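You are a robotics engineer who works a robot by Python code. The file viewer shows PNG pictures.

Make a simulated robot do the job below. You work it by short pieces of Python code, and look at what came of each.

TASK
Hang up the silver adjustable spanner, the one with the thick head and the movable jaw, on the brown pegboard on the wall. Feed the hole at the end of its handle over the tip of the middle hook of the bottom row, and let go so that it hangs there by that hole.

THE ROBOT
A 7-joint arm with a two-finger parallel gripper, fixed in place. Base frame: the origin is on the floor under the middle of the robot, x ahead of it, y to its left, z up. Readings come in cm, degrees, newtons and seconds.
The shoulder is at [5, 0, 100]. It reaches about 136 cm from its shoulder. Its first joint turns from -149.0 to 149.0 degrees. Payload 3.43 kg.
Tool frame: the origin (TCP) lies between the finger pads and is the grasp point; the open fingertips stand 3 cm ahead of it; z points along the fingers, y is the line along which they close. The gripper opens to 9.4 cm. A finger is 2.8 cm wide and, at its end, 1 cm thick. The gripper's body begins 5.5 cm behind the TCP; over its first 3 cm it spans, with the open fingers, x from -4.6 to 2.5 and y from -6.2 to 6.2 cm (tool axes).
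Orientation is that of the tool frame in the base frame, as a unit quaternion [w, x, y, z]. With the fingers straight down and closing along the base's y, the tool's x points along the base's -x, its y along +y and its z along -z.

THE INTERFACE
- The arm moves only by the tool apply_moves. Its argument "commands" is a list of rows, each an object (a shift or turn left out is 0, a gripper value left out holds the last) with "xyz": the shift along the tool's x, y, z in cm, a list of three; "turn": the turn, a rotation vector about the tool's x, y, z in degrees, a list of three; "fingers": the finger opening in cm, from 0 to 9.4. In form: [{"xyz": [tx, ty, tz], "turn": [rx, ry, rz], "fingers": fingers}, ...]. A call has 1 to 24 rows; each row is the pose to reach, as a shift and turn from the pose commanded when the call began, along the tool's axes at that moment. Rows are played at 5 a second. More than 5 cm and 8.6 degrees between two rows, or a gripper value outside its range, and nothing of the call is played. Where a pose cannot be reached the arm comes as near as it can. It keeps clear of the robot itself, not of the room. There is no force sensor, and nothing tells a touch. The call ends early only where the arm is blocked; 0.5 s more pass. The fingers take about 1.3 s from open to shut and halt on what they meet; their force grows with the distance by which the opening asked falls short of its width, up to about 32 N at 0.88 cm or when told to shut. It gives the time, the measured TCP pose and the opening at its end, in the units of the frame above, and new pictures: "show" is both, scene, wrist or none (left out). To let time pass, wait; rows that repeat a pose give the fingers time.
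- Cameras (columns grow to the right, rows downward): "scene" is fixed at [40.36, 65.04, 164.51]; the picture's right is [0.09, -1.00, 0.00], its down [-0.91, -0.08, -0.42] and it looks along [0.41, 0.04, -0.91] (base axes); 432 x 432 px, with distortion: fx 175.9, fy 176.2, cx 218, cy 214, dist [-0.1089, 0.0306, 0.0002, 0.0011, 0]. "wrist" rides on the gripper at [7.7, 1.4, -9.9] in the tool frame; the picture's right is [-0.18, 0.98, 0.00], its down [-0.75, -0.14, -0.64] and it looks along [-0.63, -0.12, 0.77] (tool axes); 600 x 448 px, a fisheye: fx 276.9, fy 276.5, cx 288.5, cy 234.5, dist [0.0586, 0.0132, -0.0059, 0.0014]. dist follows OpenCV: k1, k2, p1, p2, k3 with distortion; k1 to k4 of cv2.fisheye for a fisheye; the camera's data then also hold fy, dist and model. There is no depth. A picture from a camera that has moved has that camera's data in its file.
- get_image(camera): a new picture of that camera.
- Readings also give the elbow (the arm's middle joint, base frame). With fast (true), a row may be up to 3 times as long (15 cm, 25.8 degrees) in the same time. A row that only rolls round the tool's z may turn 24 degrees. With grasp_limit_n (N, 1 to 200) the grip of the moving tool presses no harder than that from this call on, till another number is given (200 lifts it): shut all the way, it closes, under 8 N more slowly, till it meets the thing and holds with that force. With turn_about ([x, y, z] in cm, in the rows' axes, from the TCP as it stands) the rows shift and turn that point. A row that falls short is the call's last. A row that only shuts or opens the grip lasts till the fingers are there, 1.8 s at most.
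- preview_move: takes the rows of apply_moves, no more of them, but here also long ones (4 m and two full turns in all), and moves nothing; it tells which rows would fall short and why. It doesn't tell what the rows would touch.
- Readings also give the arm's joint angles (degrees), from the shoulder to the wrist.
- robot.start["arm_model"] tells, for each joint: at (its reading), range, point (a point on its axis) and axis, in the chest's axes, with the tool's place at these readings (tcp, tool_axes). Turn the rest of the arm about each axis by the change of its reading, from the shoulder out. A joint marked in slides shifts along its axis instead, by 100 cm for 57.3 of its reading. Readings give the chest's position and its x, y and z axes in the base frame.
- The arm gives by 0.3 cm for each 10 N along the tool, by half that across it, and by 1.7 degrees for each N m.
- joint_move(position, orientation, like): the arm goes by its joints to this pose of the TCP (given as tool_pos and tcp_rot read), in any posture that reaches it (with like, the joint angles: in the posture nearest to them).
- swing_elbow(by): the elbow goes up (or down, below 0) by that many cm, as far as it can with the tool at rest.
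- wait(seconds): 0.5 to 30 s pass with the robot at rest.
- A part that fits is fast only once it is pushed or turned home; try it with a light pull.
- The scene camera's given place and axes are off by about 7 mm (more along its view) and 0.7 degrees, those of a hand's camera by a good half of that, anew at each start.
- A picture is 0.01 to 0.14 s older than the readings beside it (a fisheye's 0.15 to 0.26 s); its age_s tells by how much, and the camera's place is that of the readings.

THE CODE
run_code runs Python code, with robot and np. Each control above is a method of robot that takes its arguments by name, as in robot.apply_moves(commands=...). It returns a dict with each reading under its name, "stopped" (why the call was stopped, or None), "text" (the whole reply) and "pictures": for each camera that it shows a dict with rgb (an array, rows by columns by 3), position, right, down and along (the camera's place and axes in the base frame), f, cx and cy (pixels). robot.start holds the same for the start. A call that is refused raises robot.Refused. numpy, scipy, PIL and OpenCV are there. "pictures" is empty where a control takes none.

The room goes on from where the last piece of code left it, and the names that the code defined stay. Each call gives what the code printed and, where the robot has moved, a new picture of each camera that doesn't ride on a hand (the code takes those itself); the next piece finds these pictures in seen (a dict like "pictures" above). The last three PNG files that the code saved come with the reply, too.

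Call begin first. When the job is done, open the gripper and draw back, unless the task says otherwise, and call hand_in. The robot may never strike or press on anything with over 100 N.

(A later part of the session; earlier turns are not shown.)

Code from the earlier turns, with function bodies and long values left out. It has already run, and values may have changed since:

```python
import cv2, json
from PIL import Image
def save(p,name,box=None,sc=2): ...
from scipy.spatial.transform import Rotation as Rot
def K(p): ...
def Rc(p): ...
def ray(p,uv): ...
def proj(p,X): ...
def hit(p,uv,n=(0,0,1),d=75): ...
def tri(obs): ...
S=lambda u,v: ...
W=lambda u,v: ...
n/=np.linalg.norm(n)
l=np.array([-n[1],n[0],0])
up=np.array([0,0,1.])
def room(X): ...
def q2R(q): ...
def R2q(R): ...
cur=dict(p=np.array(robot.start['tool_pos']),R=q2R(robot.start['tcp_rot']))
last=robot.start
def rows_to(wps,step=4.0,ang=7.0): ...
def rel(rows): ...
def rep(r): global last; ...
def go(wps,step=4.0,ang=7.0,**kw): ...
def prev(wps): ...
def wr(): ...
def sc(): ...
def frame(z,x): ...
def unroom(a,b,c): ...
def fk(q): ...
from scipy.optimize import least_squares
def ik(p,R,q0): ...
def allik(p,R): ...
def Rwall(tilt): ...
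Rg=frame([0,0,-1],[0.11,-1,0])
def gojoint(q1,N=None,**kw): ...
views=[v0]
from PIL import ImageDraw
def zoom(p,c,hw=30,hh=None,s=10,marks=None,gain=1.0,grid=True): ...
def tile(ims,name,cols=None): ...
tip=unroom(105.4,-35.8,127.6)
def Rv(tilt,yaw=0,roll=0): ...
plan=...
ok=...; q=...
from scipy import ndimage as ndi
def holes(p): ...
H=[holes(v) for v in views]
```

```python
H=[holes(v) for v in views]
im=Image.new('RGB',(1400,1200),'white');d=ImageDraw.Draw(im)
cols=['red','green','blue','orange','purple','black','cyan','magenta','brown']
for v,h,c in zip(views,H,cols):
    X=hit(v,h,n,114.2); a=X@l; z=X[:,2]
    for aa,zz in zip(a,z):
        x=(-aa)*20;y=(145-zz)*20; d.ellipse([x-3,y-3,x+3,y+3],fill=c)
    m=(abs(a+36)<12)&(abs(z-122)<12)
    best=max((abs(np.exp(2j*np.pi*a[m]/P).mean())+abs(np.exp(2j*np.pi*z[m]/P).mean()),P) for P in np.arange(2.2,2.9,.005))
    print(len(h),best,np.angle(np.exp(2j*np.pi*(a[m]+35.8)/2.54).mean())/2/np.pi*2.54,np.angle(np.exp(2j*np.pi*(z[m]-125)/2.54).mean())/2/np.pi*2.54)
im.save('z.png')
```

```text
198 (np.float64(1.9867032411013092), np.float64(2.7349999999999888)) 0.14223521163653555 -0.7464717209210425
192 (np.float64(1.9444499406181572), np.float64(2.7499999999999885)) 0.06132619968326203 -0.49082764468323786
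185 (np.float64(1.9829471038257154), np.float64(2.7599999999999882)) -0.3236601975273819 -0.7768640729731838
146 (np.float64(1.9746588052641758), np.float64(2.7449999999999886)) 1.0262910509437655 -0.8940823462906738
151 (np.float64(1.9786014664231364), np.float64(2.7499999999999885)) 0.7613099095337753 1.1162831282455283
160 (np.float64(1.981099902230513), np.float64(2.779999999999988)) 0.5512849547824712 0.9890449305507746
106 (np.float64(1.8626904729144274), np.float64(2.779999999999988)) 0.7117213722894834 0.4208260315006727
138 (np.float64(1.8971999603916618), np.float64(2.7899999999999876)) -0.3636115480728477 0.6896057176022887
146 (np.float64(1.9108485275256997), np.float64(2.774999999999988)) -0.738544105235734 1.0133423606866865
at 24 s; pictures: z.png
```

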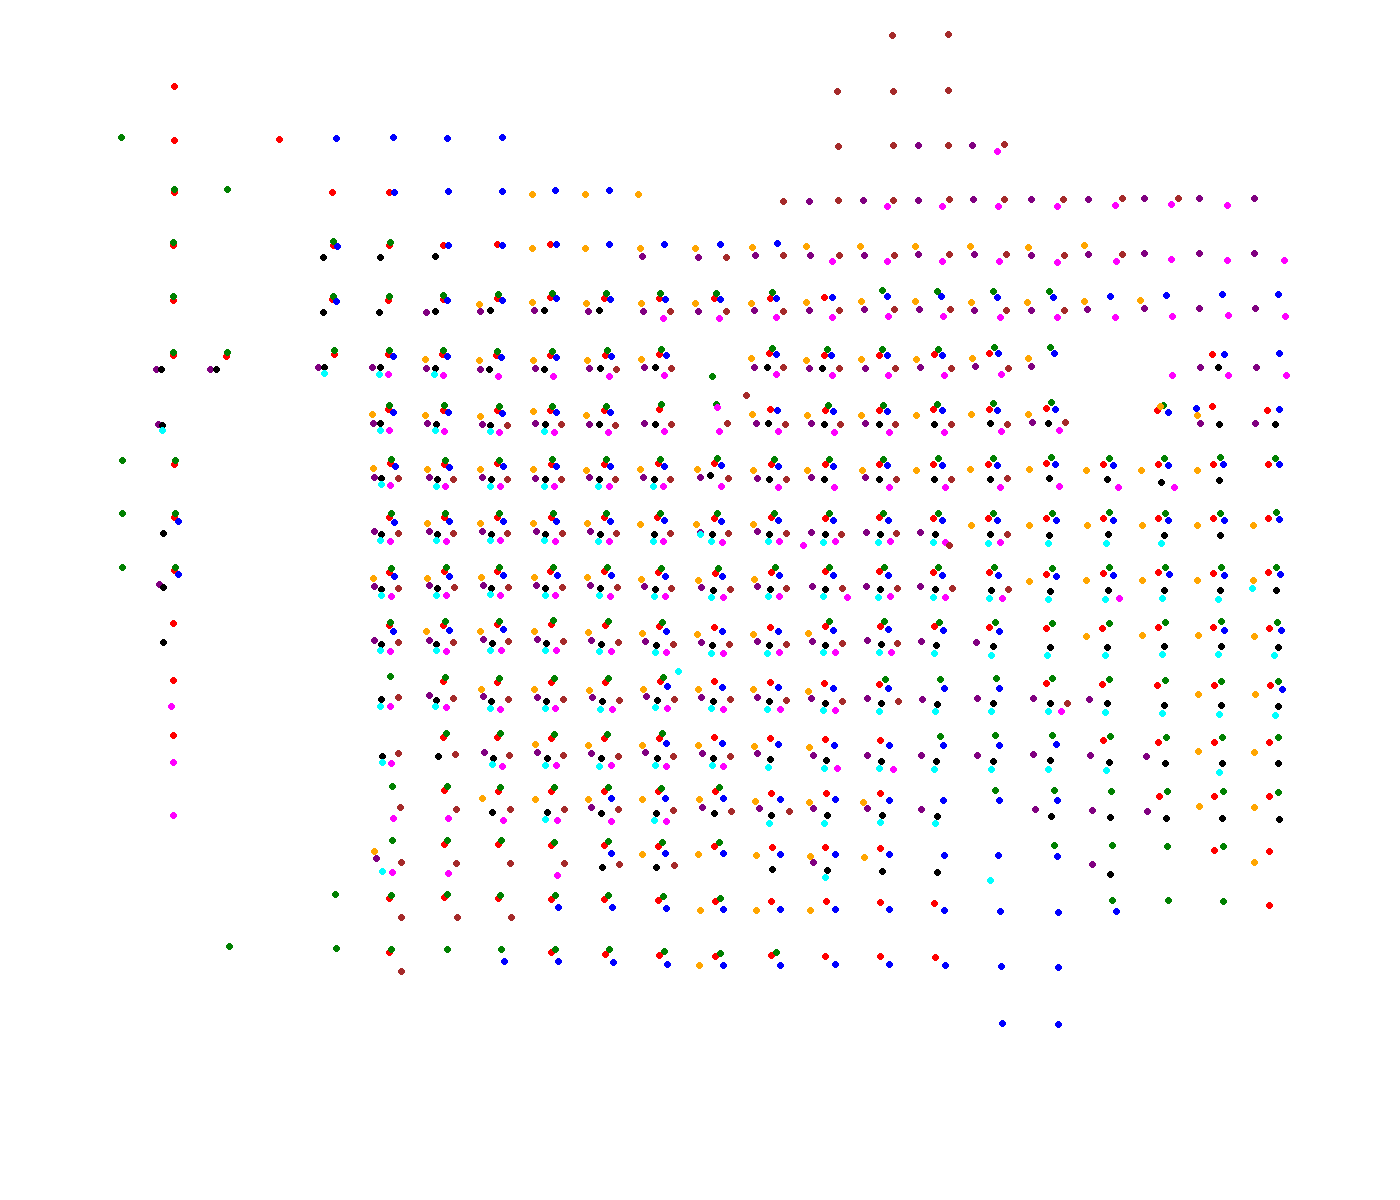

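```python
def fix(p,m,e=None):
    R=Rc(p); U,_,Vt=np.linalg.svd(R);R=U@Vt
    q=dict(p); R2=R@Rot.from_rotvec(np.radians(m[:3])).as_matrix(); pos=p['position']+R@m[3:6]
    if e is not None:
        R2=Rot.from_rotvec(np.radians(e[:3])).as_matrix()@R2; pos=pos+e[3:]
    q['right'],q['down'],q['along']=R2.T; q['position']=pos; return q
IJ=[];UV=[]
for v,h in zip(views,H):
    X=hit(v,h,n,114.2); a=-(X@l)-35.8; z=X[:,2]-124.3; 
    m=(abs(a)<12)&(abs(z)<12);P=2.77
    oa=np.angle(np.exp(2j*np.pi*a[m]/P).mean())/2/np.pi*P; oz=np.angle(np.exp(2j*np.pi*z[m]/P).mean())/2/np.pi*P
    i=np.round((a-oa)/P);j=np.round((z-oz)/P); ok=(abs(a-oa-i*P)<.7)&(abs(z-oz-j*P)<.7)&(z>-18)
    print(round(oa,2),round(oz,2),ok.sum()); IJ.append(np.c_[i,j][ok]);UV.append(h[ok])
def board(b,ij):
    Rz=Rot.from_euler('z',b[0],degrees=True).as_matrix()
    return unroom(b[1],b[2],b[3])+np.outer(ij[:,0]*b[4],-Rz@l)+np.outer(ij[:,1]*b[5],up)
NV=len(views)
def res(x):
    m,b,E=x[:6],x[6:12],x[12:].reshape(-1,6); r=[]
    for k in range(NV): r.append((proj(fix(views[k],m,E[k]),board(b,IJ[k]))-UV[k]).ravel()/0.7)
    r.append((E/[.1,.1,.1,.04,.04,.04]).ravel()); r.append(m/[.5,.5,.5,.5,.5,.5])
    return np.concatenate(r)
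x0=np.r_[np.zeros(6),0,114,-35.8,124.3,2.75,2.75,np.zeros(6*NV)]
sol=least_squares(res,x0,loss='soft_l1',f_scale=2.0)
x=sol.x; print('mount',x[:6],'board',x[6:12].round(3).tolist());print(x[12:].reshape(-1,6)); r=res(x)[:-6*NV-6]*.7; print(np.median(abs(r)),r.std())
print(np.sqrt(np.diag(np.linalg.inv(sol.jac.T@sol.jac)))[:12])
mount=x[:6];EE=x[12:].reshape(-1,6);bb=x[6:12]
```

```text
-0.03 0.3 154
0.1 0.54 144
0.31 0.18 142
-0.92 0.01 123
-0.78 -0.38 139
-0.17 -0.48 139
-0.24 -0.83 95
0.3 -0.83 125
0.65 -0.45 127
mount [ 0.17 -0.54 -0.2   0.44  0.7  -0.28] board [-0.246, 113.053, -35.758, 124.315, 2.704, 2.699]
[[-0.08 -0.03  0.09 -0.04 -0.03  0.01]
 [-0.08  0.25  0.12 -0.12 -0.09 -0.08]
 [ 0.06  0.15  0.19 -0.17  0.57 -0.  ]
 [ 0.05 -0.91 -1.27 -0.77  0.02 -0.04]
 [ 0.13 -0.02 -0.07  0.08 -0.2   0.04]
 [ 0.01  0.01  0.07  0.2   0.16 -0.01]
 [-0.1  -0.07  0.1   0.02 -0.02 -0.02]
 [ 0.15 -0.07 -0.02  0.15  0.01  0.04]
 [ 0.1   0.01 -0.01  0.04  0.01  0.03]]
0.2880343778065608 46.321956340381824
[0.05 0.06 0.08 0.06 0.07 0.12 0.09 0.08 0.05 0.05 0.02 0.02]
at 24 s; pictures: none, as the robot has not moved
```

```python
for it,th in enumerate((8,2.0,1.5)):
    for k in range(NV):
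        e=np.linalg.norm(proj(fix(views[k],x[:6],x[12:].reshape(-1,6)[k]),board(x[6:12],IJ[k]))-UV[k],axis=1)
        IJ[k]=IJ[k][e<th];UV[k]=UV[k][e<th]
    sol=least_squares(res,x,loss='soft_l1',f_scale=2.0);x=sol.x
print([len(u) for u in UV])
print('mount',x[:6],'board',x[6:12].round(3).tolist());print(x[12:].reshape(-1,6)); r=res(x)[:-6*NV-6]*.7; print(np.median(abs(r)),r.std())
print(np.sqrt(np.diag(np.linalg.inv(sol.jac.T@sol.jac)))[:12])
mount=x[:6];EE=x[12:].reshape(-1,6);bb=x[6:12]
V=[fix(views[k],mount,EE[k]) for k in range(NV)]
for nm,o in dict(tip=[(0,(279.5,37.8)),(1,(413.3,37.7)),(2,(164.8,87.0))],bend=[(1,(408.8,63.3)),(2,(177.8,107.3))],root=[(1,(380.3,58.8)),(2,(204.8,93.3))],top=[(1,(379,37.5)),(2,(200,73.5))]).items():
    X,e=tri([(V[i],uv) for i,uv in o]); print(nm,room(X),e); globals()['h'+nm]=X
tile([zoom(V[k],proj(V[k],(hbend*2+hroot+htip)/4),hw=36,s=8,gain=1.7,marks=proj(V[k],[htip,hbend,hroot])) for k in range(3,9)],'z.png',3)
```

```text
[154, 144, 141, 121, 139, 138, 93, 125, 126]
mount [ 0.02 -0.5  -0.    0.27  0.56 -0.1 ] board [-0.516, 112.829, -35.631, 124.332, 2.663, 2.664]
[[-0.09 -0.14  0.06 -0.03  0.03  0.02]
 [-0.1   0.14  0.02 -0.06 -0.12 -0.09]
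 [ 0.04  0.04  0.1  -0.35  0.67 -0.01]
 [ 0.05 -0.02  0.    0.   -0.05  0.08]
 [ 0.12 -0.02 -0.1   0.04 -0.08  0.02]
 [ 0.   -0.02  0.    0.12  0.17 -0.05]
 [-0.06 -0.01  0.07 -0.01 -0.01 -0.05]
 [ 0.12 -0.05 -0.03  0.13  0.    0.02]
 [ 0.02  0.02 -0.03 -0.01 -0.01  0.04]]
0.2589284691747338 0.39902271726129646
[0.05 0.05 0.08 0.06 0.07 0.13 0.09 0.08 0.05 0.05 0.02 0.02]
tip [104.15 -35.62 127.26] [0.4, 0.4, 0.2]
bend [105.1  -35.57 125.43] [0.0, 0.0]
root [112.25 -35.52 125.01] [0.3, 0.3]
top [112.41 -35.61 127.  ] [0.4, 0.4]
crop origin 256 75 scale 8
crop origin 242 71 scale 8
crop origin 236 40 scale 8
crop origin 224 -4 scale 8
crop origin 231 62 scale 8
crop origin 226 69 scale 8
at 24 s; pictures: z.png
```

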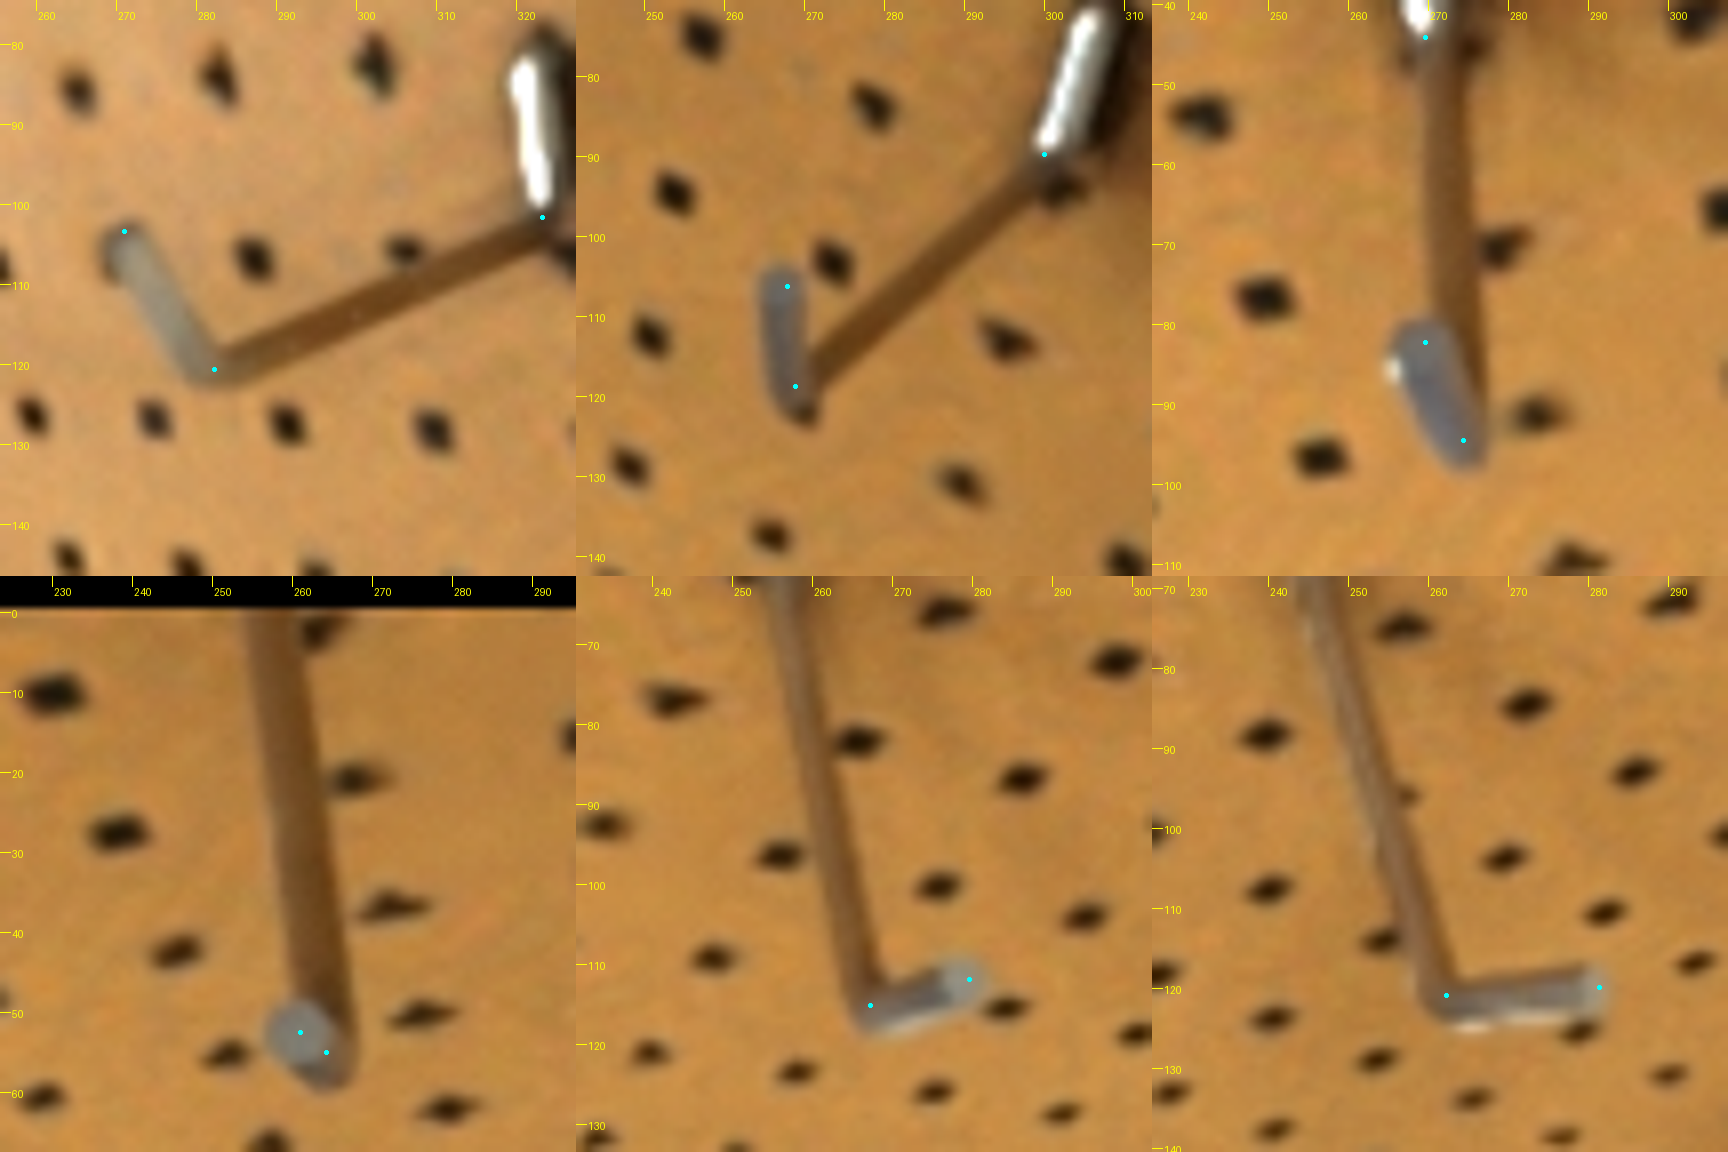

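```python
sig=np.tile([.1,.1,.1,.04,.04,.04],(NV,1)).astype(float); sig[:3]=[1,1,1,1,1,1]
def res(x):
    m,b,E=x[:6],x[6:12],x[12:].reshape(-1,6); r=[]
    for k in range(NV): r.append((proj(fix(views[k],m,E[k]),board(b,IJ[k]))-UV[k]).ravel()/0.45)
    r.append((E/sig).ravel()); r.append(m/[.5,.5,.5,.5,.5,.5])
    return np.concatenate(r)
sol=least_squares(res,x);x=sol.x
print('mount',x[:6],'board',x[6:12].round(3).tolist());print(x[12:].reshape(-1,6)); r=res(x)[:-6*NV-6]*.45; print(np.median(abs(r)),r.std())
print(np.sqrt(np.diag(np.linalg.inv(sol.jac.T@sol.jac)))[:12])
mount=x[:6];EE=x[12:].reshape(-1,6);bb=x[6:12]
V=[fix(views[k],mount,EE[k]) for k in range(NV)]
hobs=dict(tip=[(0,(279.5,37.8)),(1,(413.3,37.7)),(2,(164.8,87.0)),(3,(270.4,103.8)),(4,(267.2,106)),(5,(269,82.3)),(6,(260.6,52.4)),(7,(278.9,111.7)),(8,(281,120))],
 bend=[(1,(408.8,63.3)),(2,(177.8,107.3)),(3,(281.7,120.7)),(4,(268,119.3)),(5,(274,95)),(6,(264.4,56)),(7,(267,116)),(8,(261.8,121.7))],root=[(1,(380.3,58.8)),(2,(204.8,93.3)),(3,(323.3,102.3)),(4,(300.5,90.3))])
for nm,o in hobs.items():
    X,e=tri([(V[i],uv) for i,uv in o]); print(nm,room(X),e); globals()['h'+nm]=X
d=room(htip)-room(hbend);print(np.linalg.norm(d),np.degrees(np.arctan2(d[2],-d[0])));d=room(hbend)-room(hroot);print(d,np.degrees(np.arctan2(d[2],-d[0])))
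print('wire dia',np.linalg.norm(ray(V[6],(256.4,52.4))-ray(V[6],(264.8,52.4)))*np.linalg.norm(htip-V[6]['position']))
```

```text
mount [ 0.02 -0.5   0.06  0.05  0.25  0.81] board [-0.575, 112.343, -35.474, 124.248, 2.549, 2.549]
[[-0.16 -0.16 -0.02 -0.    0.06  0.14]
 [-0.05  0.02  0.03  0.11 -0.57 -0.1 ]
 [ 0.03 -0.04 -0.07 -0.78  0.79  0.01]
 [-0.01 -0.01  0.03 -0.02  0.02  0.01]
 [ 0.1  -0.   -0.05 -0.02 -0.04 -0.04]
 [-0.03 -0.02  0.    0.04  0.06  0.  ]
 [-0.01 -0.05  0.07 -0.   -0.03  0.02]
 [ 0.08  0.02 -0.03  0.08  0.   -0.02]
 [-0.02  0.09 -0.04 -0.09 -0.01  0.02]]
0.25581121635229565 0.39460290430033507
[0.05 0.05 0.08 0.05 0.07 0.15 0.09 0.1  0.04 0.04 0.02 0.02]
tip [104.03 -35.42 127.05] [0.5, 0.5, 0.3, 0.3, 0.2, 0.4, 0.1, 0.4, 0.1]
bend [104.88 -35.39 125.29] [0.2, 0.2, 0.5, 0.3, 0.5, 0.3, 0.1, 0.3]
root [111.76 -35.39 124.88] [0.5, 0.3, 0.3, 0.5]
1.952641795285314 64.08789761896372
[-6.88 -0.    0.41] 3.4267439426367408
wire dia 0.4486040764124919
at 24 s; pictures: none, as the robot has not moved
```

```python
def res2(x): return np.r_[res(x),(x[10:12]-2.54)/0.002]
sol=least_squares(res2,x);x=sol.x
print('mount',x[:6],'board',x[6:12].round(3).tolist())
mount=x[:6];EE=x[12:].reshape(-1,6);bb=x[6:12]
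V=[fix(views[k],mount,EE[k]) for k in range(NV)]
Bpt=unroom(*bb[1:4]); n_old,l_old=n.copy(),l.copy()
n=np.array([1,1,0])/2**.5; l=np.array([-1,1,0])/2**.5
for nm,o in hobs.items():
    X,e=tri([(V[i],uv) for i,uv in o]); print(nm,X,room(X),e); globals()['h'+nm]=X
print('board',room(Bpt))
def wr(wait=True):
    global last
    if wait: last=robot.wait(seconds=0.6)
    p=robot.get_image(camera='wrist')['pictures']['wrist']; p=fix(p,mount); p['tp']=np.array(last['tool_pos']);p['tR']=q2R(last['tcp_rot']); return p
go([(cur['p']-n*15,cur['R'])])
pv=np.array([32.7,46,95]); q=ik(pv,Rg,[-59,102,2,2,0,-102,-37])[0]; print(q)
wps=gojoint(q); print(np.array([np.r_[p,room(p)[:2]] for p,R in wps[::4]]))
```

```text
mount [ 0.03 -0.5   0.06  0.04  0.24  0.88] board [-0.576, 112.302, -35.465, 124.244, 2.54, 2.54]
tip [ 98.1   49.49 127.03] [104.36 -34.38 127.03] [0.5, 0.5, 0.3, 0.3, 0.2, 0.4, 0.1, 0.4, 0.1]
bend [ 98.68  50.11 125.28] [105.21 -34.34 125.28] [0.2, 0.2, 0.5, 0.3, 0.5, 0.3, 0.1, 0.3]
root [103.48  55.01 124.87] [112.07 -34.27 124.87] [0.5, 0.3, 0.3, 0.5]
board [112.65 -34.35 124.24]
t 25.5 pos [ 75.94  36.99 130.  ] room [ 79.85 -27.54 130.  ] err [-0.17 -0.   -0.15] [0.02 0.43 0.05] open 9.4 J [-34.6, 119.3, 7.1, 5.5, -38.1, -53.1, 148.9] stop None
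[ -58.94  105.58    1.65    1.65    0.   -105.58  -37.33]
[[ 75.27  37.6  128.95  79.81 -26.64]
 [ 72.17  39.98 124.18  79.3  -22.76]
 [ 68.59  42.14 119.57  78.3  -18.7 ]
 [ 64.59  44.01 115.18  76.79 -14.55]
 [ 60.21  45.53 111.06  74.77 -10.38]
 [ 55.51  46.65 107.26  72.24  -6.26]
 [ 50.57  47.34 103.82  69.23  -2.29]
 [ 45.48  47.55 100.77  65.78   1.46]
 [ 40.33  47.29  98.14  61.96   4.92]
 [ 35.22  46.55  95.94  57.81   8.01]]
at 25 s; pictures: scene
```

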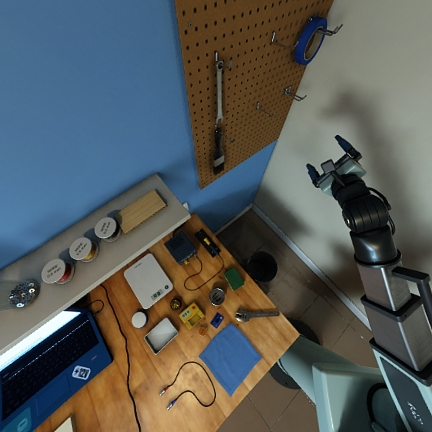

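```python
go(wps+[(pv,Rg)])
g0=wr(); save(g0,'w.png')
```

```text
t 34.2 pos [32.75 45.96 95.05] room [55.66  9.34 95.05] err [ 0.05 -0.04  0.05] [ 0.33 -0.14 -0.21] open 9.4 J [-59.0, 105.6, 2.3, 0.9, -0.2, -105.3, -37.5] stop None
at 35 s; pictures: scene, w.png
```

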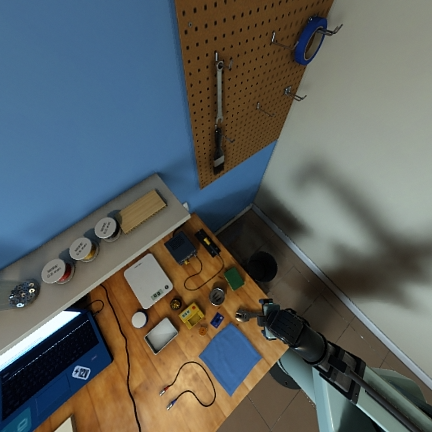

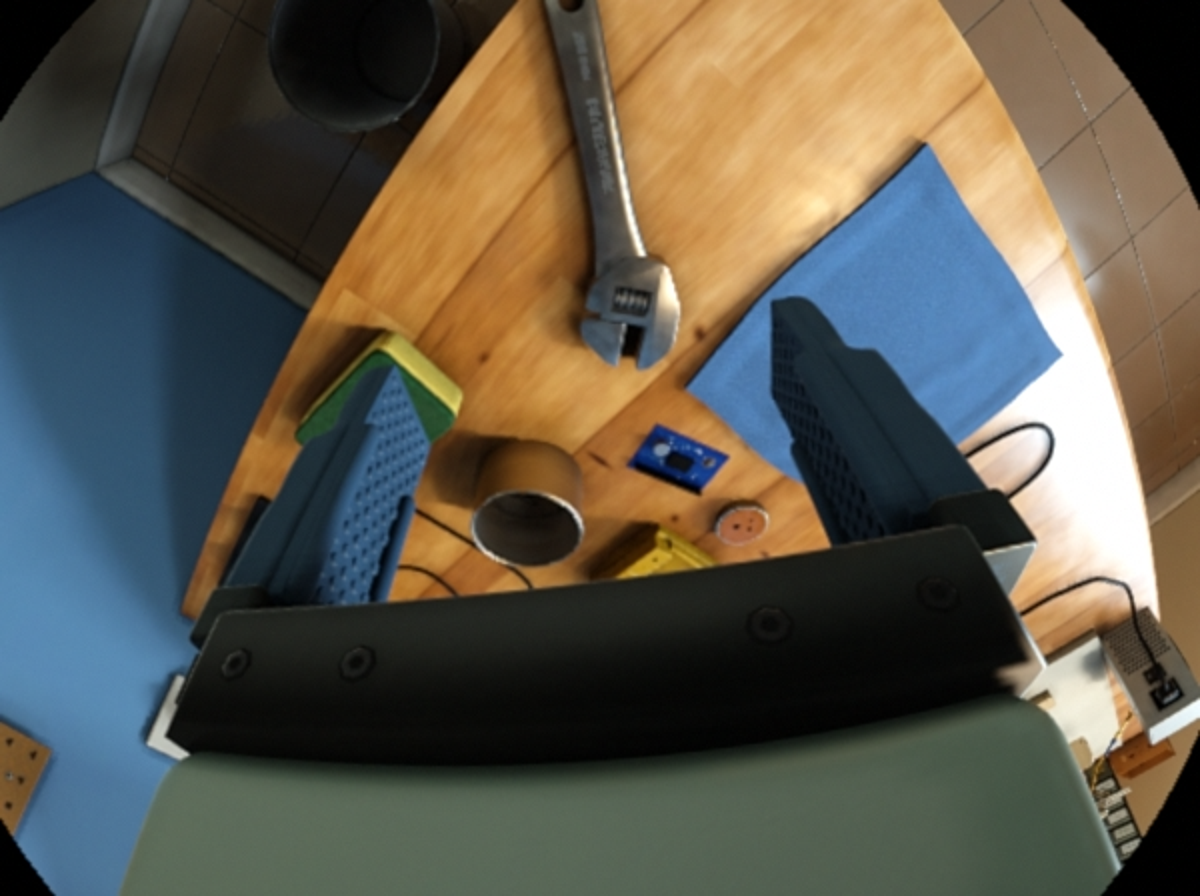

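```python
def Rd(pitch=0,side=0,yaw=0): return Rot.from_euler('z',yaw,degrees=True).as_matrix()@Rg@Rot.from_euler('yx',[pitch,side],degrees=True).as_matrix()
plan=[([33,41,86],Rd(15,0)),([33,42,82],Rd(20,0)),([37,41,84],Rd(10,-25)),([30,42,84],Rd(10,20)),([36,38.5,83],Rd(0,0,-90)),([34,40,83],Rd(-10,0,80))]
q=np.array(last['joint angles'])
for p,R in plan:
    p=np.array(p,float);q,c=ik(p,R,q); print(p+R@[0,5.7,3],p+R@[0,-5.7,3],p+R@[7.7,1.4,-9.9],q,round(c,4))
```

```text
[27.42 39.6  83.1 ] [38.75 40.85 83.1 ] [32.14 36.   97.56] [ -59.26   95.63    1.13    1.13   -9.4  -107.48  -38.91] 0.0
[27.45 40.36 79.18] [38.78 41.6  79.18] [32.03 38.02 93.94] [ -60.81   90.78    1.69    1.69  -11.97 -106.95  -37.33] 0.0
[30.68 39.78 83.73] [40.95 40.91 78.91] [41.04 35.54 94.64] [ -48.71   91.5     2.85    2.85    9.83 -115.    -47.34] 0.4644
[25.74 41.01 79.27] [36.39 42.18 83.17] [25.56 35.61 93.94] [-68.14  92.91   0.     0.   -22.28 -93.93 -27.41] 1.0774
[35.38 44.17 80.  ] [36.62 32.83 80.  ] [28.19 39.05 92.9 ] [-51.15  93.43   0.     0.     0.   -93.86  44.88] 0.0809
[33.11 34.35 80.05] [33.85 45.72 80.05] [43.19 38.   91.41] [ -50.77   92.97    0.4     0.4     8.23  -98.73 -124.66] 0.0
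at 35 s; pictures: none, as the robot has not moved
```

```python
plan=[([33,41,86],Rd(15,0)),([33,42,82],Rd(20,0)),([37,41,84],Rd(5,-20)),([35,40,83],Rd(-10,0,80)),([31.5,43,84],Rd(10,20)),([37,39.5,83],Rd(0,0,-80))]
q=np.array(last['joint angles']);ok=True
for p,R in plan:
    p=np.array(p,float);q,c=ik(p,R,q); print(q,round(c,4)); ok&=c<1e-2
G=[g0]
if ok:
    for p,R in plan:
        go([(p,R)]); G.append(wr())
    tile([Image.fromarray(v['rgb']) for v in G[1:]],'z.png',3)
```

```text
[ -59.26   95.63    1.13    1.13   -9.4  -107.48  -38.91] 0.0
[ -60.81   90.78    1.69    1.69  -11.97 -106.95  -37.33] 0.0
[ -48.41   92.65    2.35    2.35   10.1  -110.74  -46.67] 0.0
[ -49.92   92.94    0.59    0.59    8.14  -98.82 -125.52] 0.0
[-66.97  92.85   0.     0.   -22.26 -92.11 -28.46] 0.025
[-50.98  93.34   0.26   0.26   0.   -93.35  34.71] 0.0
at 35 s; pictures: none, as the robot has not moved
```

```python
plan[4]=([32.5,43.8,84],Rd(10,20))
for p,R in plan:
    go([(p,R)]); G.append(wr())
tile([Image.fromarray(v['rgb']) for v in G[1:]],'z.png',3)
```

```text
t 35.9 pos [32.94 41.09 85.83] room [52.35  5.76 85.83] err [-0.06  0.09 -0.17] [-0.17 -0.05 -0.04] open 9.4 J [-59.4, 95.4, 1.8, 0.5, -9.3, -107.3, -38.9] stop None
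t 37.3 pos [33.1  41.95 81.85] room [53.07  6.26 81.85] err [ 0.1  -0.05 -0.15] [ 0.06 -0.1  -0.05] open 9.4 J [-60.7, 90.7, 2.4, 1.0, -12.1, -106.7, -37.5] stop None
t 39.1 pos [37.16 41.12 83.97] room [55.35  2.8  83.97] err [ 0.16  0.12 -0.03] [-0.17 -0.18 -0.05] open 9.4 J [-48.3, 92.5, 3.0, 1.7, 10.3, -110.6, -46.8] stop None
t 42.5 pos [35.18 40.05 82.8 ] room [53.2   3.44 82.8 ] err [ 0.18  0.05 -0.2 ] [0.04 0.36 0.07] open 9.4 J [-49.9, 92.8, 1.1, 0.1, 7.9, -98.5, -125.5] stop None
t 44.1 pos [34.73 40.87 83.23] room [53.46  4.34 83.23] err [ 2.23 -2.93 -0.77] [-13.55 -24.66 -64.64] open 9.4 J [-52.2, 93.5, 0.3, 0.1, 4.5, -93.7, -108.1] stop None
clock: 44.1
tool_pos: [34.73, 40.87, 83.23]
tcp_rot: [-0.018, 0.985, -0.168, -0.035]
opening: 9.4
joint angles: [-52.2, 93.5, 0.3, 0.1, 4.5, -93.7, -108.1]
elbow: [29.88, 32.07, 102.61]
out of reach, approached as far as the arm can: row 3 (row 3: joint 3, 4 at its end (1 is at the shoulder); short by 0.2 cm and 3.0 degrees)
joints allow a turn about the tool's z of: [280.0, -60.0]
chest position: [0.02, 0.07, 100.03]
chest axes: [[1.0, 0.0, 0.0], [0.0, 1.0, 0.0], [0.0, 0.0, 1.0]]
Traceback (most recent call last):
  File "code20", line 4, in <module>
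    go([(p,R)]); G.append(wr())
    ~~^^^^^^^^^
  File "code3", line 37, in go
    rep(r);print(r['text']); cur['p']=np.array(r['tool_pos']);cur['R']=q2R(r['tcp_rot']); raise RuntimeError('short')
                                                                                          ^^^^^^^^^^^^^^^^^^^^^^^^^^^
RuntimeError: short
at 44 s; pictures: scene
```

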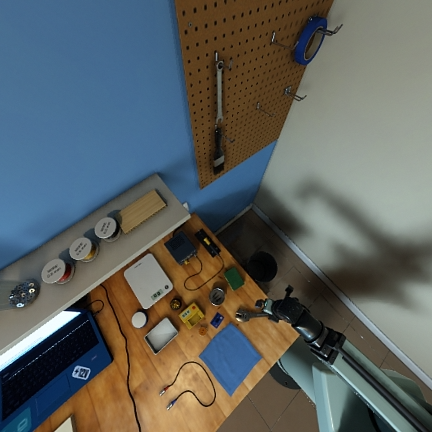

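```python
go([([36,43,84],Rd(0,0,50)),([35,43,84],Rd(0,0,0)),([37.5,41,83],Rd(0,0,-80))]); G.append(wr())
tile([Image.fromarray(v['rgb']) for v in G[1:]],'z.png',3)
```

```text
t 49.1 pos [37.49 41.13 82.64] room [55.59  2.57 82.64] err [-0.01  0.13 -0.36] [ 0.11  0.02 -0.16] open 9.4 J [-51.7, 93.0, 0.8, 0.6, -0.2, -93.1, 35.3] stop None
at 50 s; pictures: scene, z.png
```

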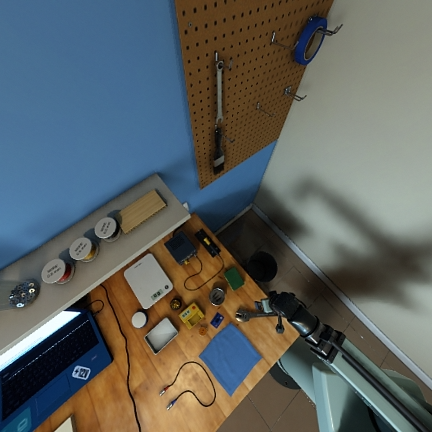

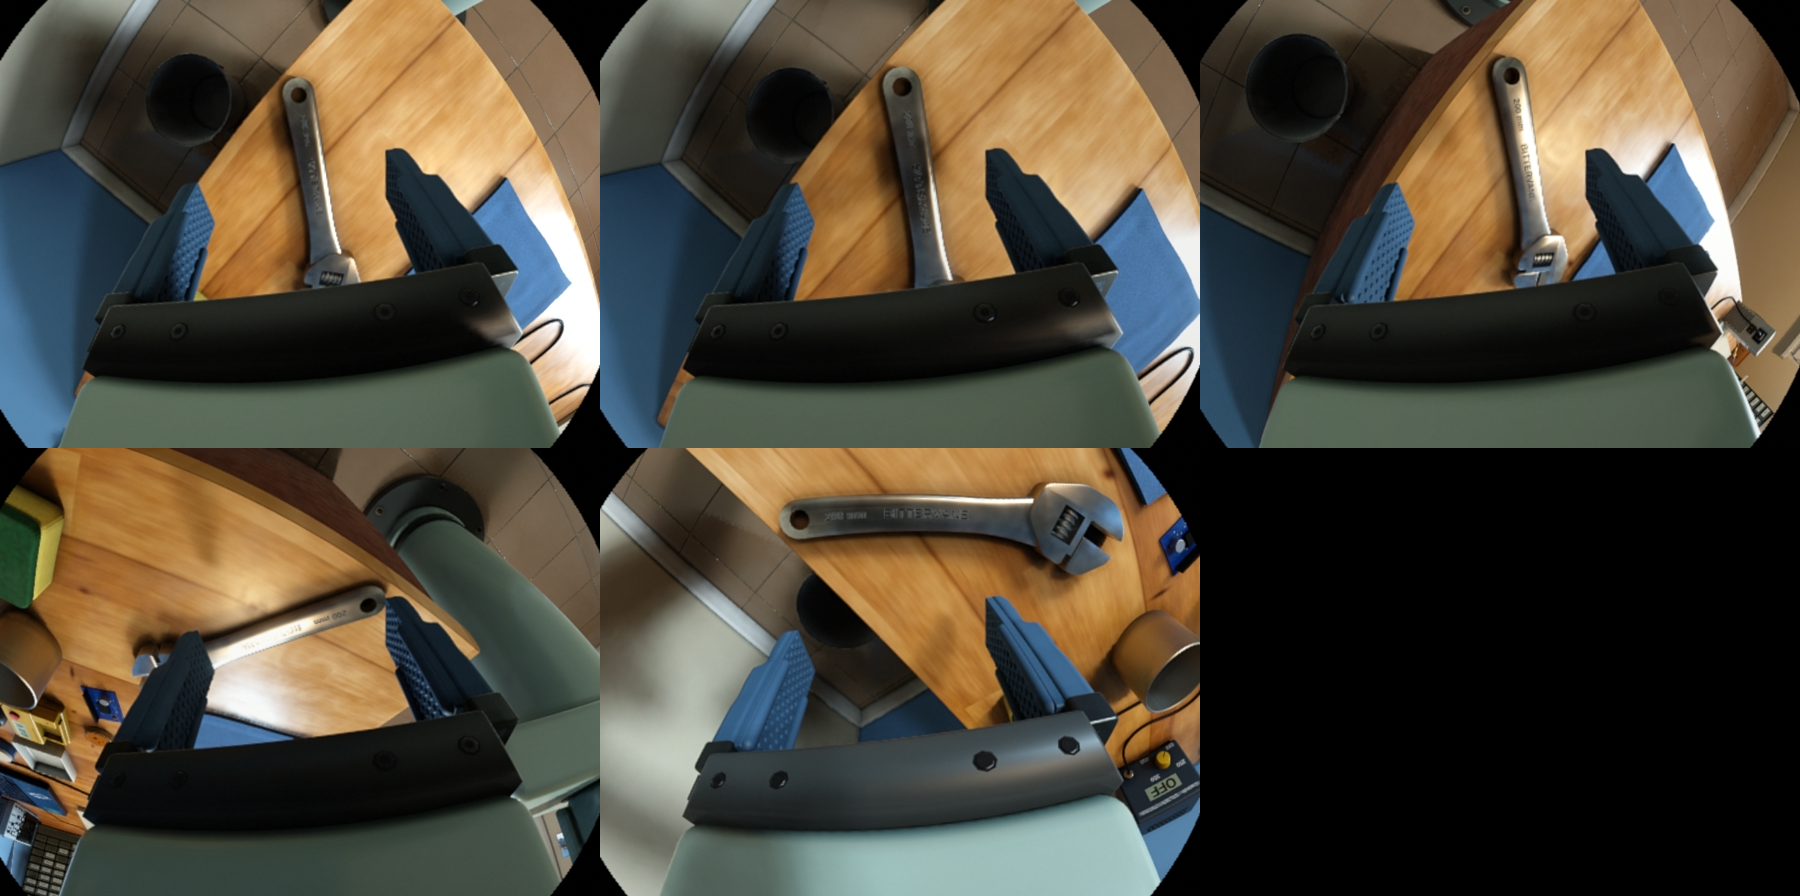

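```python
hc=[(299,95),(301,87),(311,76),(368,157),(200,72)]
X,e=tri([(G[k+1],hc[k]) for k in range(5)]);print(X,e)
tile([zoom(G[k+1],hc[k],hw=30,s=10,gain=1.6) for k in range(5)],'z.png',3)
```

```text
[32.48 35.42 75.91] [1.8, 2.6, 1.7, 2.7, 4.4]
crop origin 269 65 scale 10
crop origin 271 57 scale 10
crop origin 281 46 scale 10
crop origin 338 127 scale 10
crop origin 170 42 scale 10
at 50 s; pictures: z.png
```

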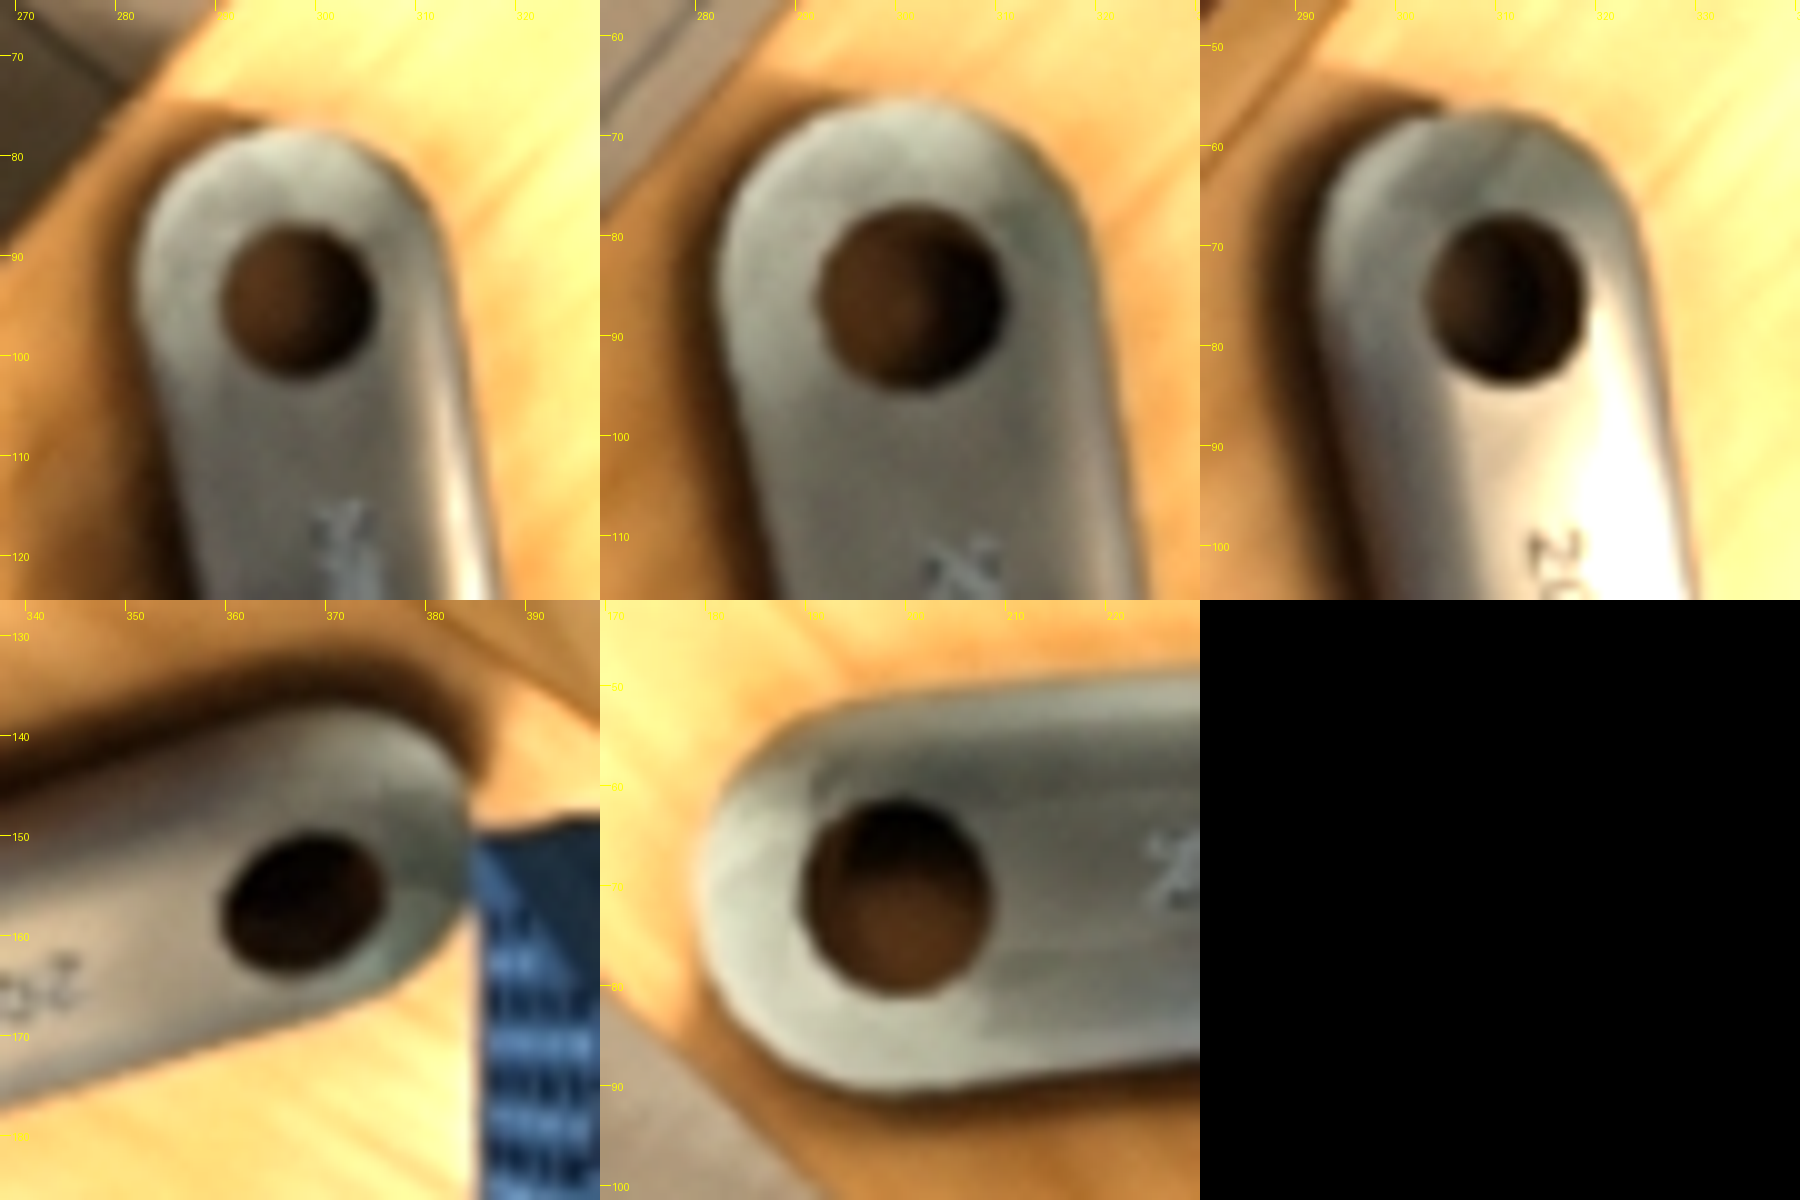

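```python
hc=[(298.3,94.7),(301.6,86.2),(311.1,75.3),(367.7,157.0),(199.1,71.3)]
X,e=tri([(G[k+1],hc[k]) for k in range(5)]);print(X,e)
for k in range(5): print(proj(G[k+1],X)-hc[k], hit(G[k+1],hc[k],d=75.7), G[k+1]['position'])
print('dia',np.linalg.norm(hit(G[2],(292,86.2),d=X[2])-hit(G[2],(311.2,86.2),d=X[2])))
def ortho(p,z,x0=24,x1=44,y0=30,y1=58,s=25):
    xs=np.arange(x0,x1,1/s);ys=np.arange(y1,y0,-1/s);XX,YY=np.meshgrid(xs,ys)
    uv=proj(p,np.c_[XX.ravel(),YY.ravel(),np.full(XX.size,z)]).astype(np.float32).reshape(*XX.shape,2)
    im=Image.fromarray(cv2.remap(p['rgb'],uv[...,0],uv[...,1],cv2.INTER_CUBIC));d=ImageDraw.Draw(im)
    for x in range(x0,x1,2): d.line([(x-x0)*s,0,(x-x0)*s,8],fill='cyan');d.text(((x-x0)*s+2,8),str(x),fill='cyan')
    for y in range(y0,y1,2): d.line([0,(y1-y)*s,8,(y1-y)*s],fill='cyan');d.text((10,(y1-y)*s-5),str(y),fill='cyan')
    return im
tile([ortho(g,75.8) for g in G],'z.png',3)
```

```text
[32.47 35.38 75.89] [1.1, 2.7, 1.9, 1.9, 3.8]
[-0.83 -0.74] [32.42 35.43 75.7 ] [32.05 36.66 96.78]
[-2.19 -1.55] [32.35 35.45 75.7 ] [32.08 38.48 93.21]
[-0.36  1.87] [32.36 35.27 75.7 ] [39.92 35.02 93.77]
[-1.9   0.39] [32.33 35.22 75.7 ] [43.57 38.17 91.05]
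[-1.66 -3.41] [32.69 35.42 75.7 ] [30.5  40.45 92.14]
dia 1.1435649757415414
at 50 s; pictures: z.png
```

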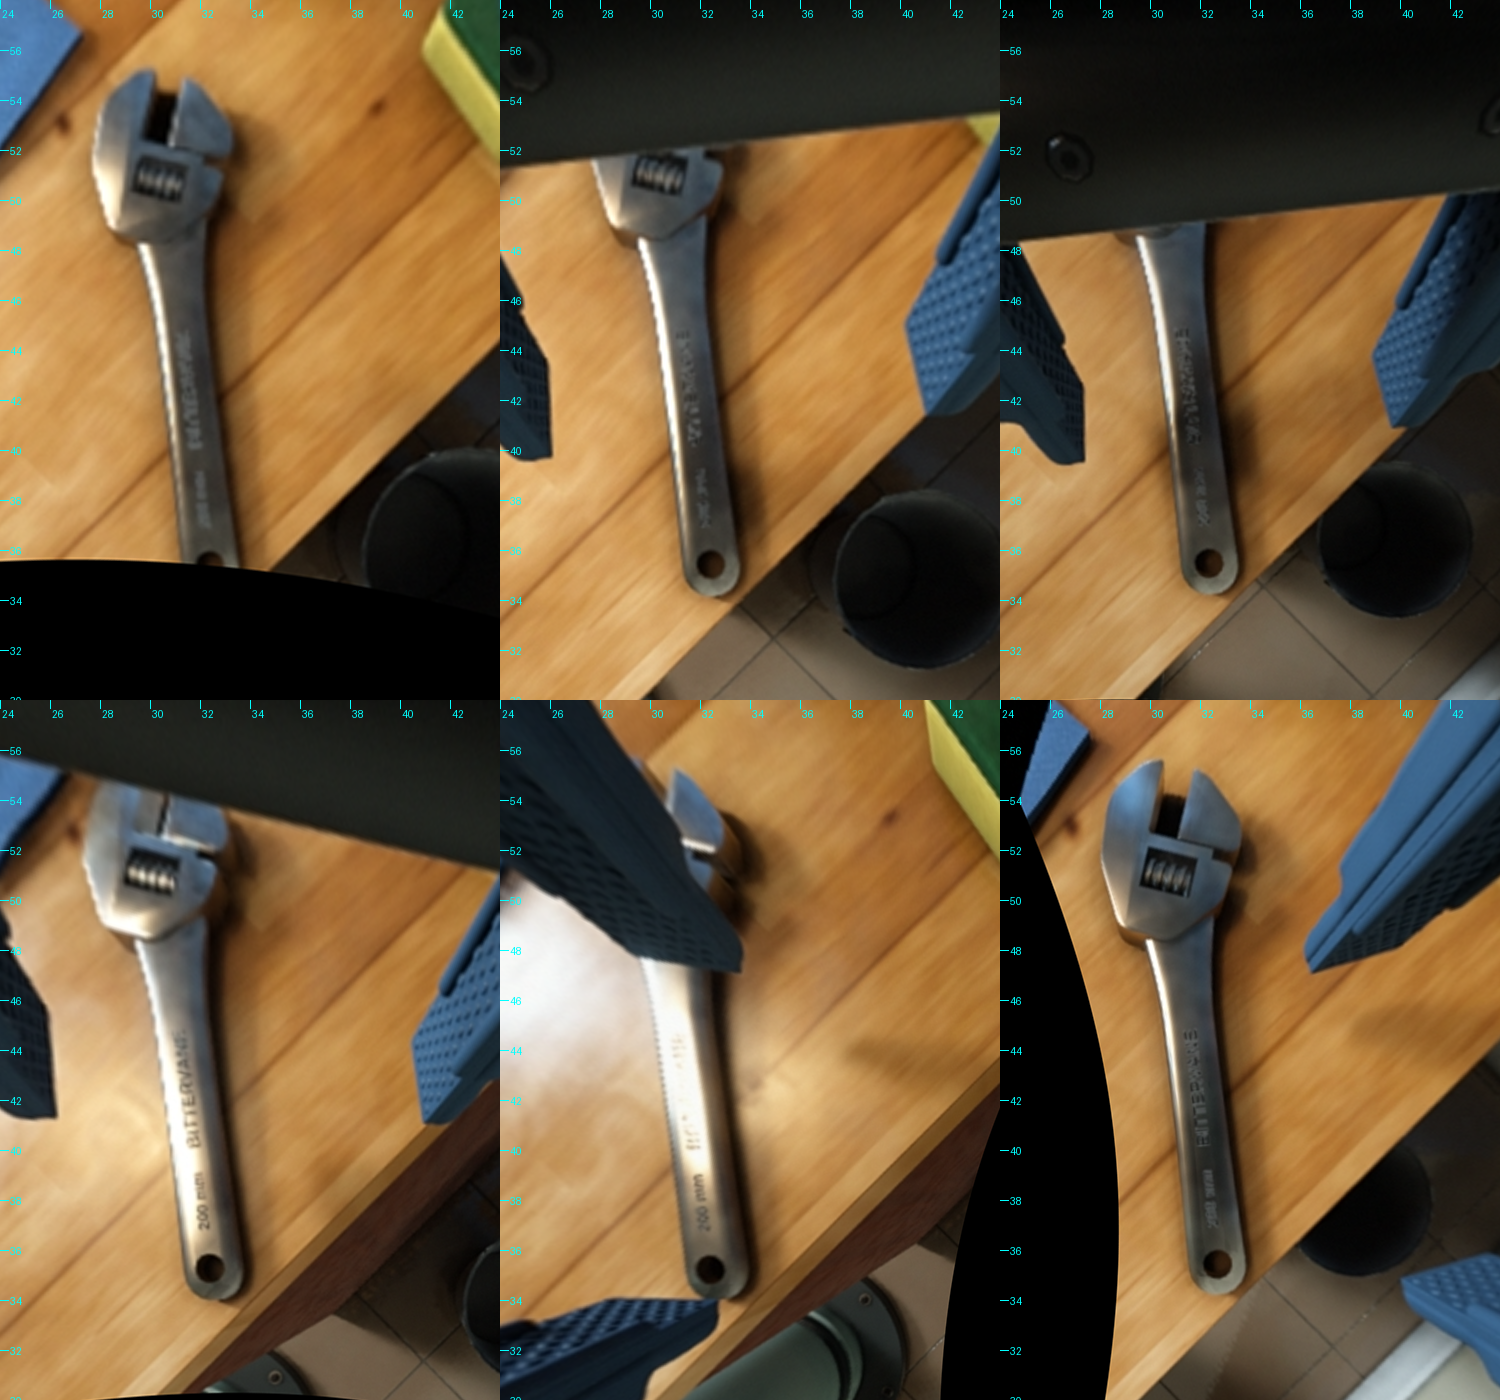

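```python
def unfix(p):
    R=Rc(p)@Rot.from_rotvec(np.radians(mount[:3])).as_matrix().T; q=dict(p); q['right'],q['down'],q['along']=R.T; q['position']=p['position']-R@mount[3:6]; return q
Graw=[unfix(g) for g in G]
# mask of the gripper in the wrist picture
gm=np.zeros((448,600),np.uint8)
cv2.fillPoly(gm,[np.array([(75,370),(95,285),(150,210),(182,175),(203,175),(222,222),(203,296),(300,290),(405,268),(378,195),(378,140),(405,140),(445,168),(505,240),(530,330),(600,448),(40,448)])],1)
yy,xx=np.mgrid[:448,:600]; gm[np.hypot(xx-288.5,yy-234.5)>320]=1; gm[:3]=1;gm[:,:3]=1;gm[:,-3:]=1
s_=14;x0_,x1_,y0_,y1_=14,50,26,62
xs=np.arange(x0_,x1_,1/s_);ys=np.arange(y0_,y1_,1/s_);XX,YY=np.meshgrid(xs,ys)
def orth2(p,z):
    uv=proj(p,np.c_[XX.ravel(),YY.ravel(),np.full(XX.size,z)]).astype(np.float32).reshape(*XX.shape,2)
    a=cv2.remap(p['rgb'],uv[...,0],uv[...,1],cv2.INTER_CUBIC).astype(np.float32)
    ok=cv2.remap(gm,uv[...,0],uv[...,1],cv2.INTER_NEAREST,borderValue=1)==0
    ok&=(a[...,0]>1.2*a[...,2])&(a[...,0]<250)&(YY-XX>2.0)
    ok&=~((abs(XX-(32.45-(YY-35.4)*.11))<np.where(YY>47,4,2.2))&(YY<57))
    g=np.log(a[...,1]+10); g=cv2.GaussianBlur(g,(0,0),1.0)-cv2.GaussianBlur(g,(0,0),5)
    return g,ok
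O=[orth2(g,75) for g in G]; M=[]
hw=18;sr=9
for a in range(6):
  for b in range(a+1,6):
    c=0
    for y in range(hw+sr,len(ys)-hw-sr,20):
      for x_ in range(hw+sr,len(xs)-hw-sr,20):
        if not(O[a][1][y-hw:y+hw+1,x_-hw:x_+hw+1].all() and O[b][1][y-hw:y+hw+1,x_-hw:x_+hw+1].all()): continue
        r=cv2.matchTemplate(O[b][0][y-hw-sr:y+hw+sr+1,x_-hw-sr:x_+hw+sr+1],O[a][0][y-hw:y+hw+1,x_-hw:x_+hw+1],cv2.TM_CCOEFF_NORMED)
        j,i=np.unravel_index(r.argmax(),r.shape)
        if r.max()<0.7 or min(i,j)<1 or max(i,j)>2*sr-1: continue
        Hh=-np.array([[r[j,i+1]-2*r[j,i]+r[j,i-1],(r[j+1,i+1]-r[j+1,i-1]-r[j-1,i+1]+r[j-1,i-1])/4],[0,r[j+1,i]-2*r[j,i]+r[j-1,i]]]);Hh[1,0]=Hh[0,1]
        ev=np.linalg.eigvalsh(Hh)
        if ev[0]<0.012: continue
        dd=np.linalg.solve(Hh,[(r[j,i+1]-r[j,i-1])/2,(r[j+1,i]-r[j-1,i])/2])+[i-sr,j-sr]
        M.append((a,b,proj(G[a],[xs[x_],ys[y],75]),proj(G[b],[xs[x_]+dd[0]/s_,ys[y]+dd[1]/s_,75]),dd/s_));c+=1
    print(a,b,c,np.median([m[4] for m in M[-c:]],0) if c else '')
```

```text
0 1 13 [0.01 0.05]
0 2 15 [-0.1   0.14]
0 3 20 [-0.02 -0.07]
0 4 52 [ 0.08 -0.06]
0 5 17 [0.32 0.11]
1 2 46 [-0.09  0.08]
1 3 46 [-0.04 -0.14]
1 4 20 [-0.06 -0.15]
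1 5 4 [0.26 0.  ]
2 3 47 [ 0.06 -0.21]
2 4 23 [ 0.05 -0.22]
2 5 3 [ 0.3  -0.06]
3 4 30 [-0.   -0.02]
3 5 4 [0.28 0.13]
4 5 10 [0.22 0.13]
at 50 s; pictures: none, as the robot has not moved
```

```python
pairs={}
for a,b,u,v,_ in M: pairs.setdefault((a,b),[]).append((u,v))
pairs={k:np.array(v) for k,v in pairs.items()}
nb=len(x)
def res3(y,SG=(.12,.05)):
    m=y[:6]; E=y[nb+1:nb+37].reshape(6,6); zd=y[nb]; Hh=y[nb+37:]
    P=[fix(Graw[k],m,E[k]) for k in range(6)]; r=[res2(y[:nb])]
    for (a,b),uv in pairs.items():
        r.append((hit(P[a],uv[:,0],d=zd)-hit(P[b],uv[:,1],d=zd))[:,:2].ravel()/0.04)
    for k in range(5): r.append((proj(P[k+1],Hh)-hc[k])/0.3)
    r.append((E/([SG[0]]*3+[SG[1]]*3)).ravel())
    return np.concatenate(r)
y0=np.r_[x,75,np.zeros(36),X]
so=least_squares(res3,y0,loss='soft_l1',f_scale=3);y=so.x
print('mount',y[:6],'board',y[6:12],'desk',y[nb],'hole',y[-3:]);print(y[12:nb].reshape(-1,6));print(y[nb+1:nb+37].reshape(6,6))
sd=np.sqrt(np.diag(np.linalg.inv(so.jac.T@so.jac)));print(sd[:6],sd[nb],sd[-3:])
```

```text
mount [ 0.03 -0.53  0.09 -0.05  0.21  0.91] board [ -0.04 112.67 -34.28 124.21   2.54   2.54] desk 75.22743689391918 hole [32.55 35.39 75.99]
[[-0.19 -0.19 -0.05 -0.    0.05  0.1 ]
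 [-0.08 -0.01 -0.01  0.12 -0.62 -0.14]
 [-0.   -0.07 -0.1  -0.81  0.78 -0.03]
 [-0.04 -0.03 -0.01  0.01  0.04 -0.03]
 [ 0.08 -0.04 -0.06 -0.   -0.03 -0.04]
 [-0.08 -0.03 -0.01  0.03  0.03 -0.01]
 [-0.04 -0.07  0.07 -0.   -0.05  0.02]
 [ 0.04  0.01 -0.04  0.05 -0.    0.01]
 [-0.05  0.08 -0.05 -0.14  0.01  0.06]]
[[-0.01 -0.1  -0.06  0.05 -0.02 -0.04]
 [ 0.19 -0.07 -0.15  0.01 -0.11 -0.06]
 [-0.18 -0.14  0.04  0.07 -0.06 -0.01]
 [-0.06 -0.05 -0.07 -0.03  0.13  0.05]
 [-0.1  -0.02  0.13 -0.04  0.07  0.02]
 [-0.05  0.05 -0.04 -0.07 -0.    0.04]]
[0.04 0.04 0.06 0.03 0.04 0.04] 0.08718077888492429 [0.04 0.04 0.09]
at 50 s; pictures: none, as the robot has not moved
```

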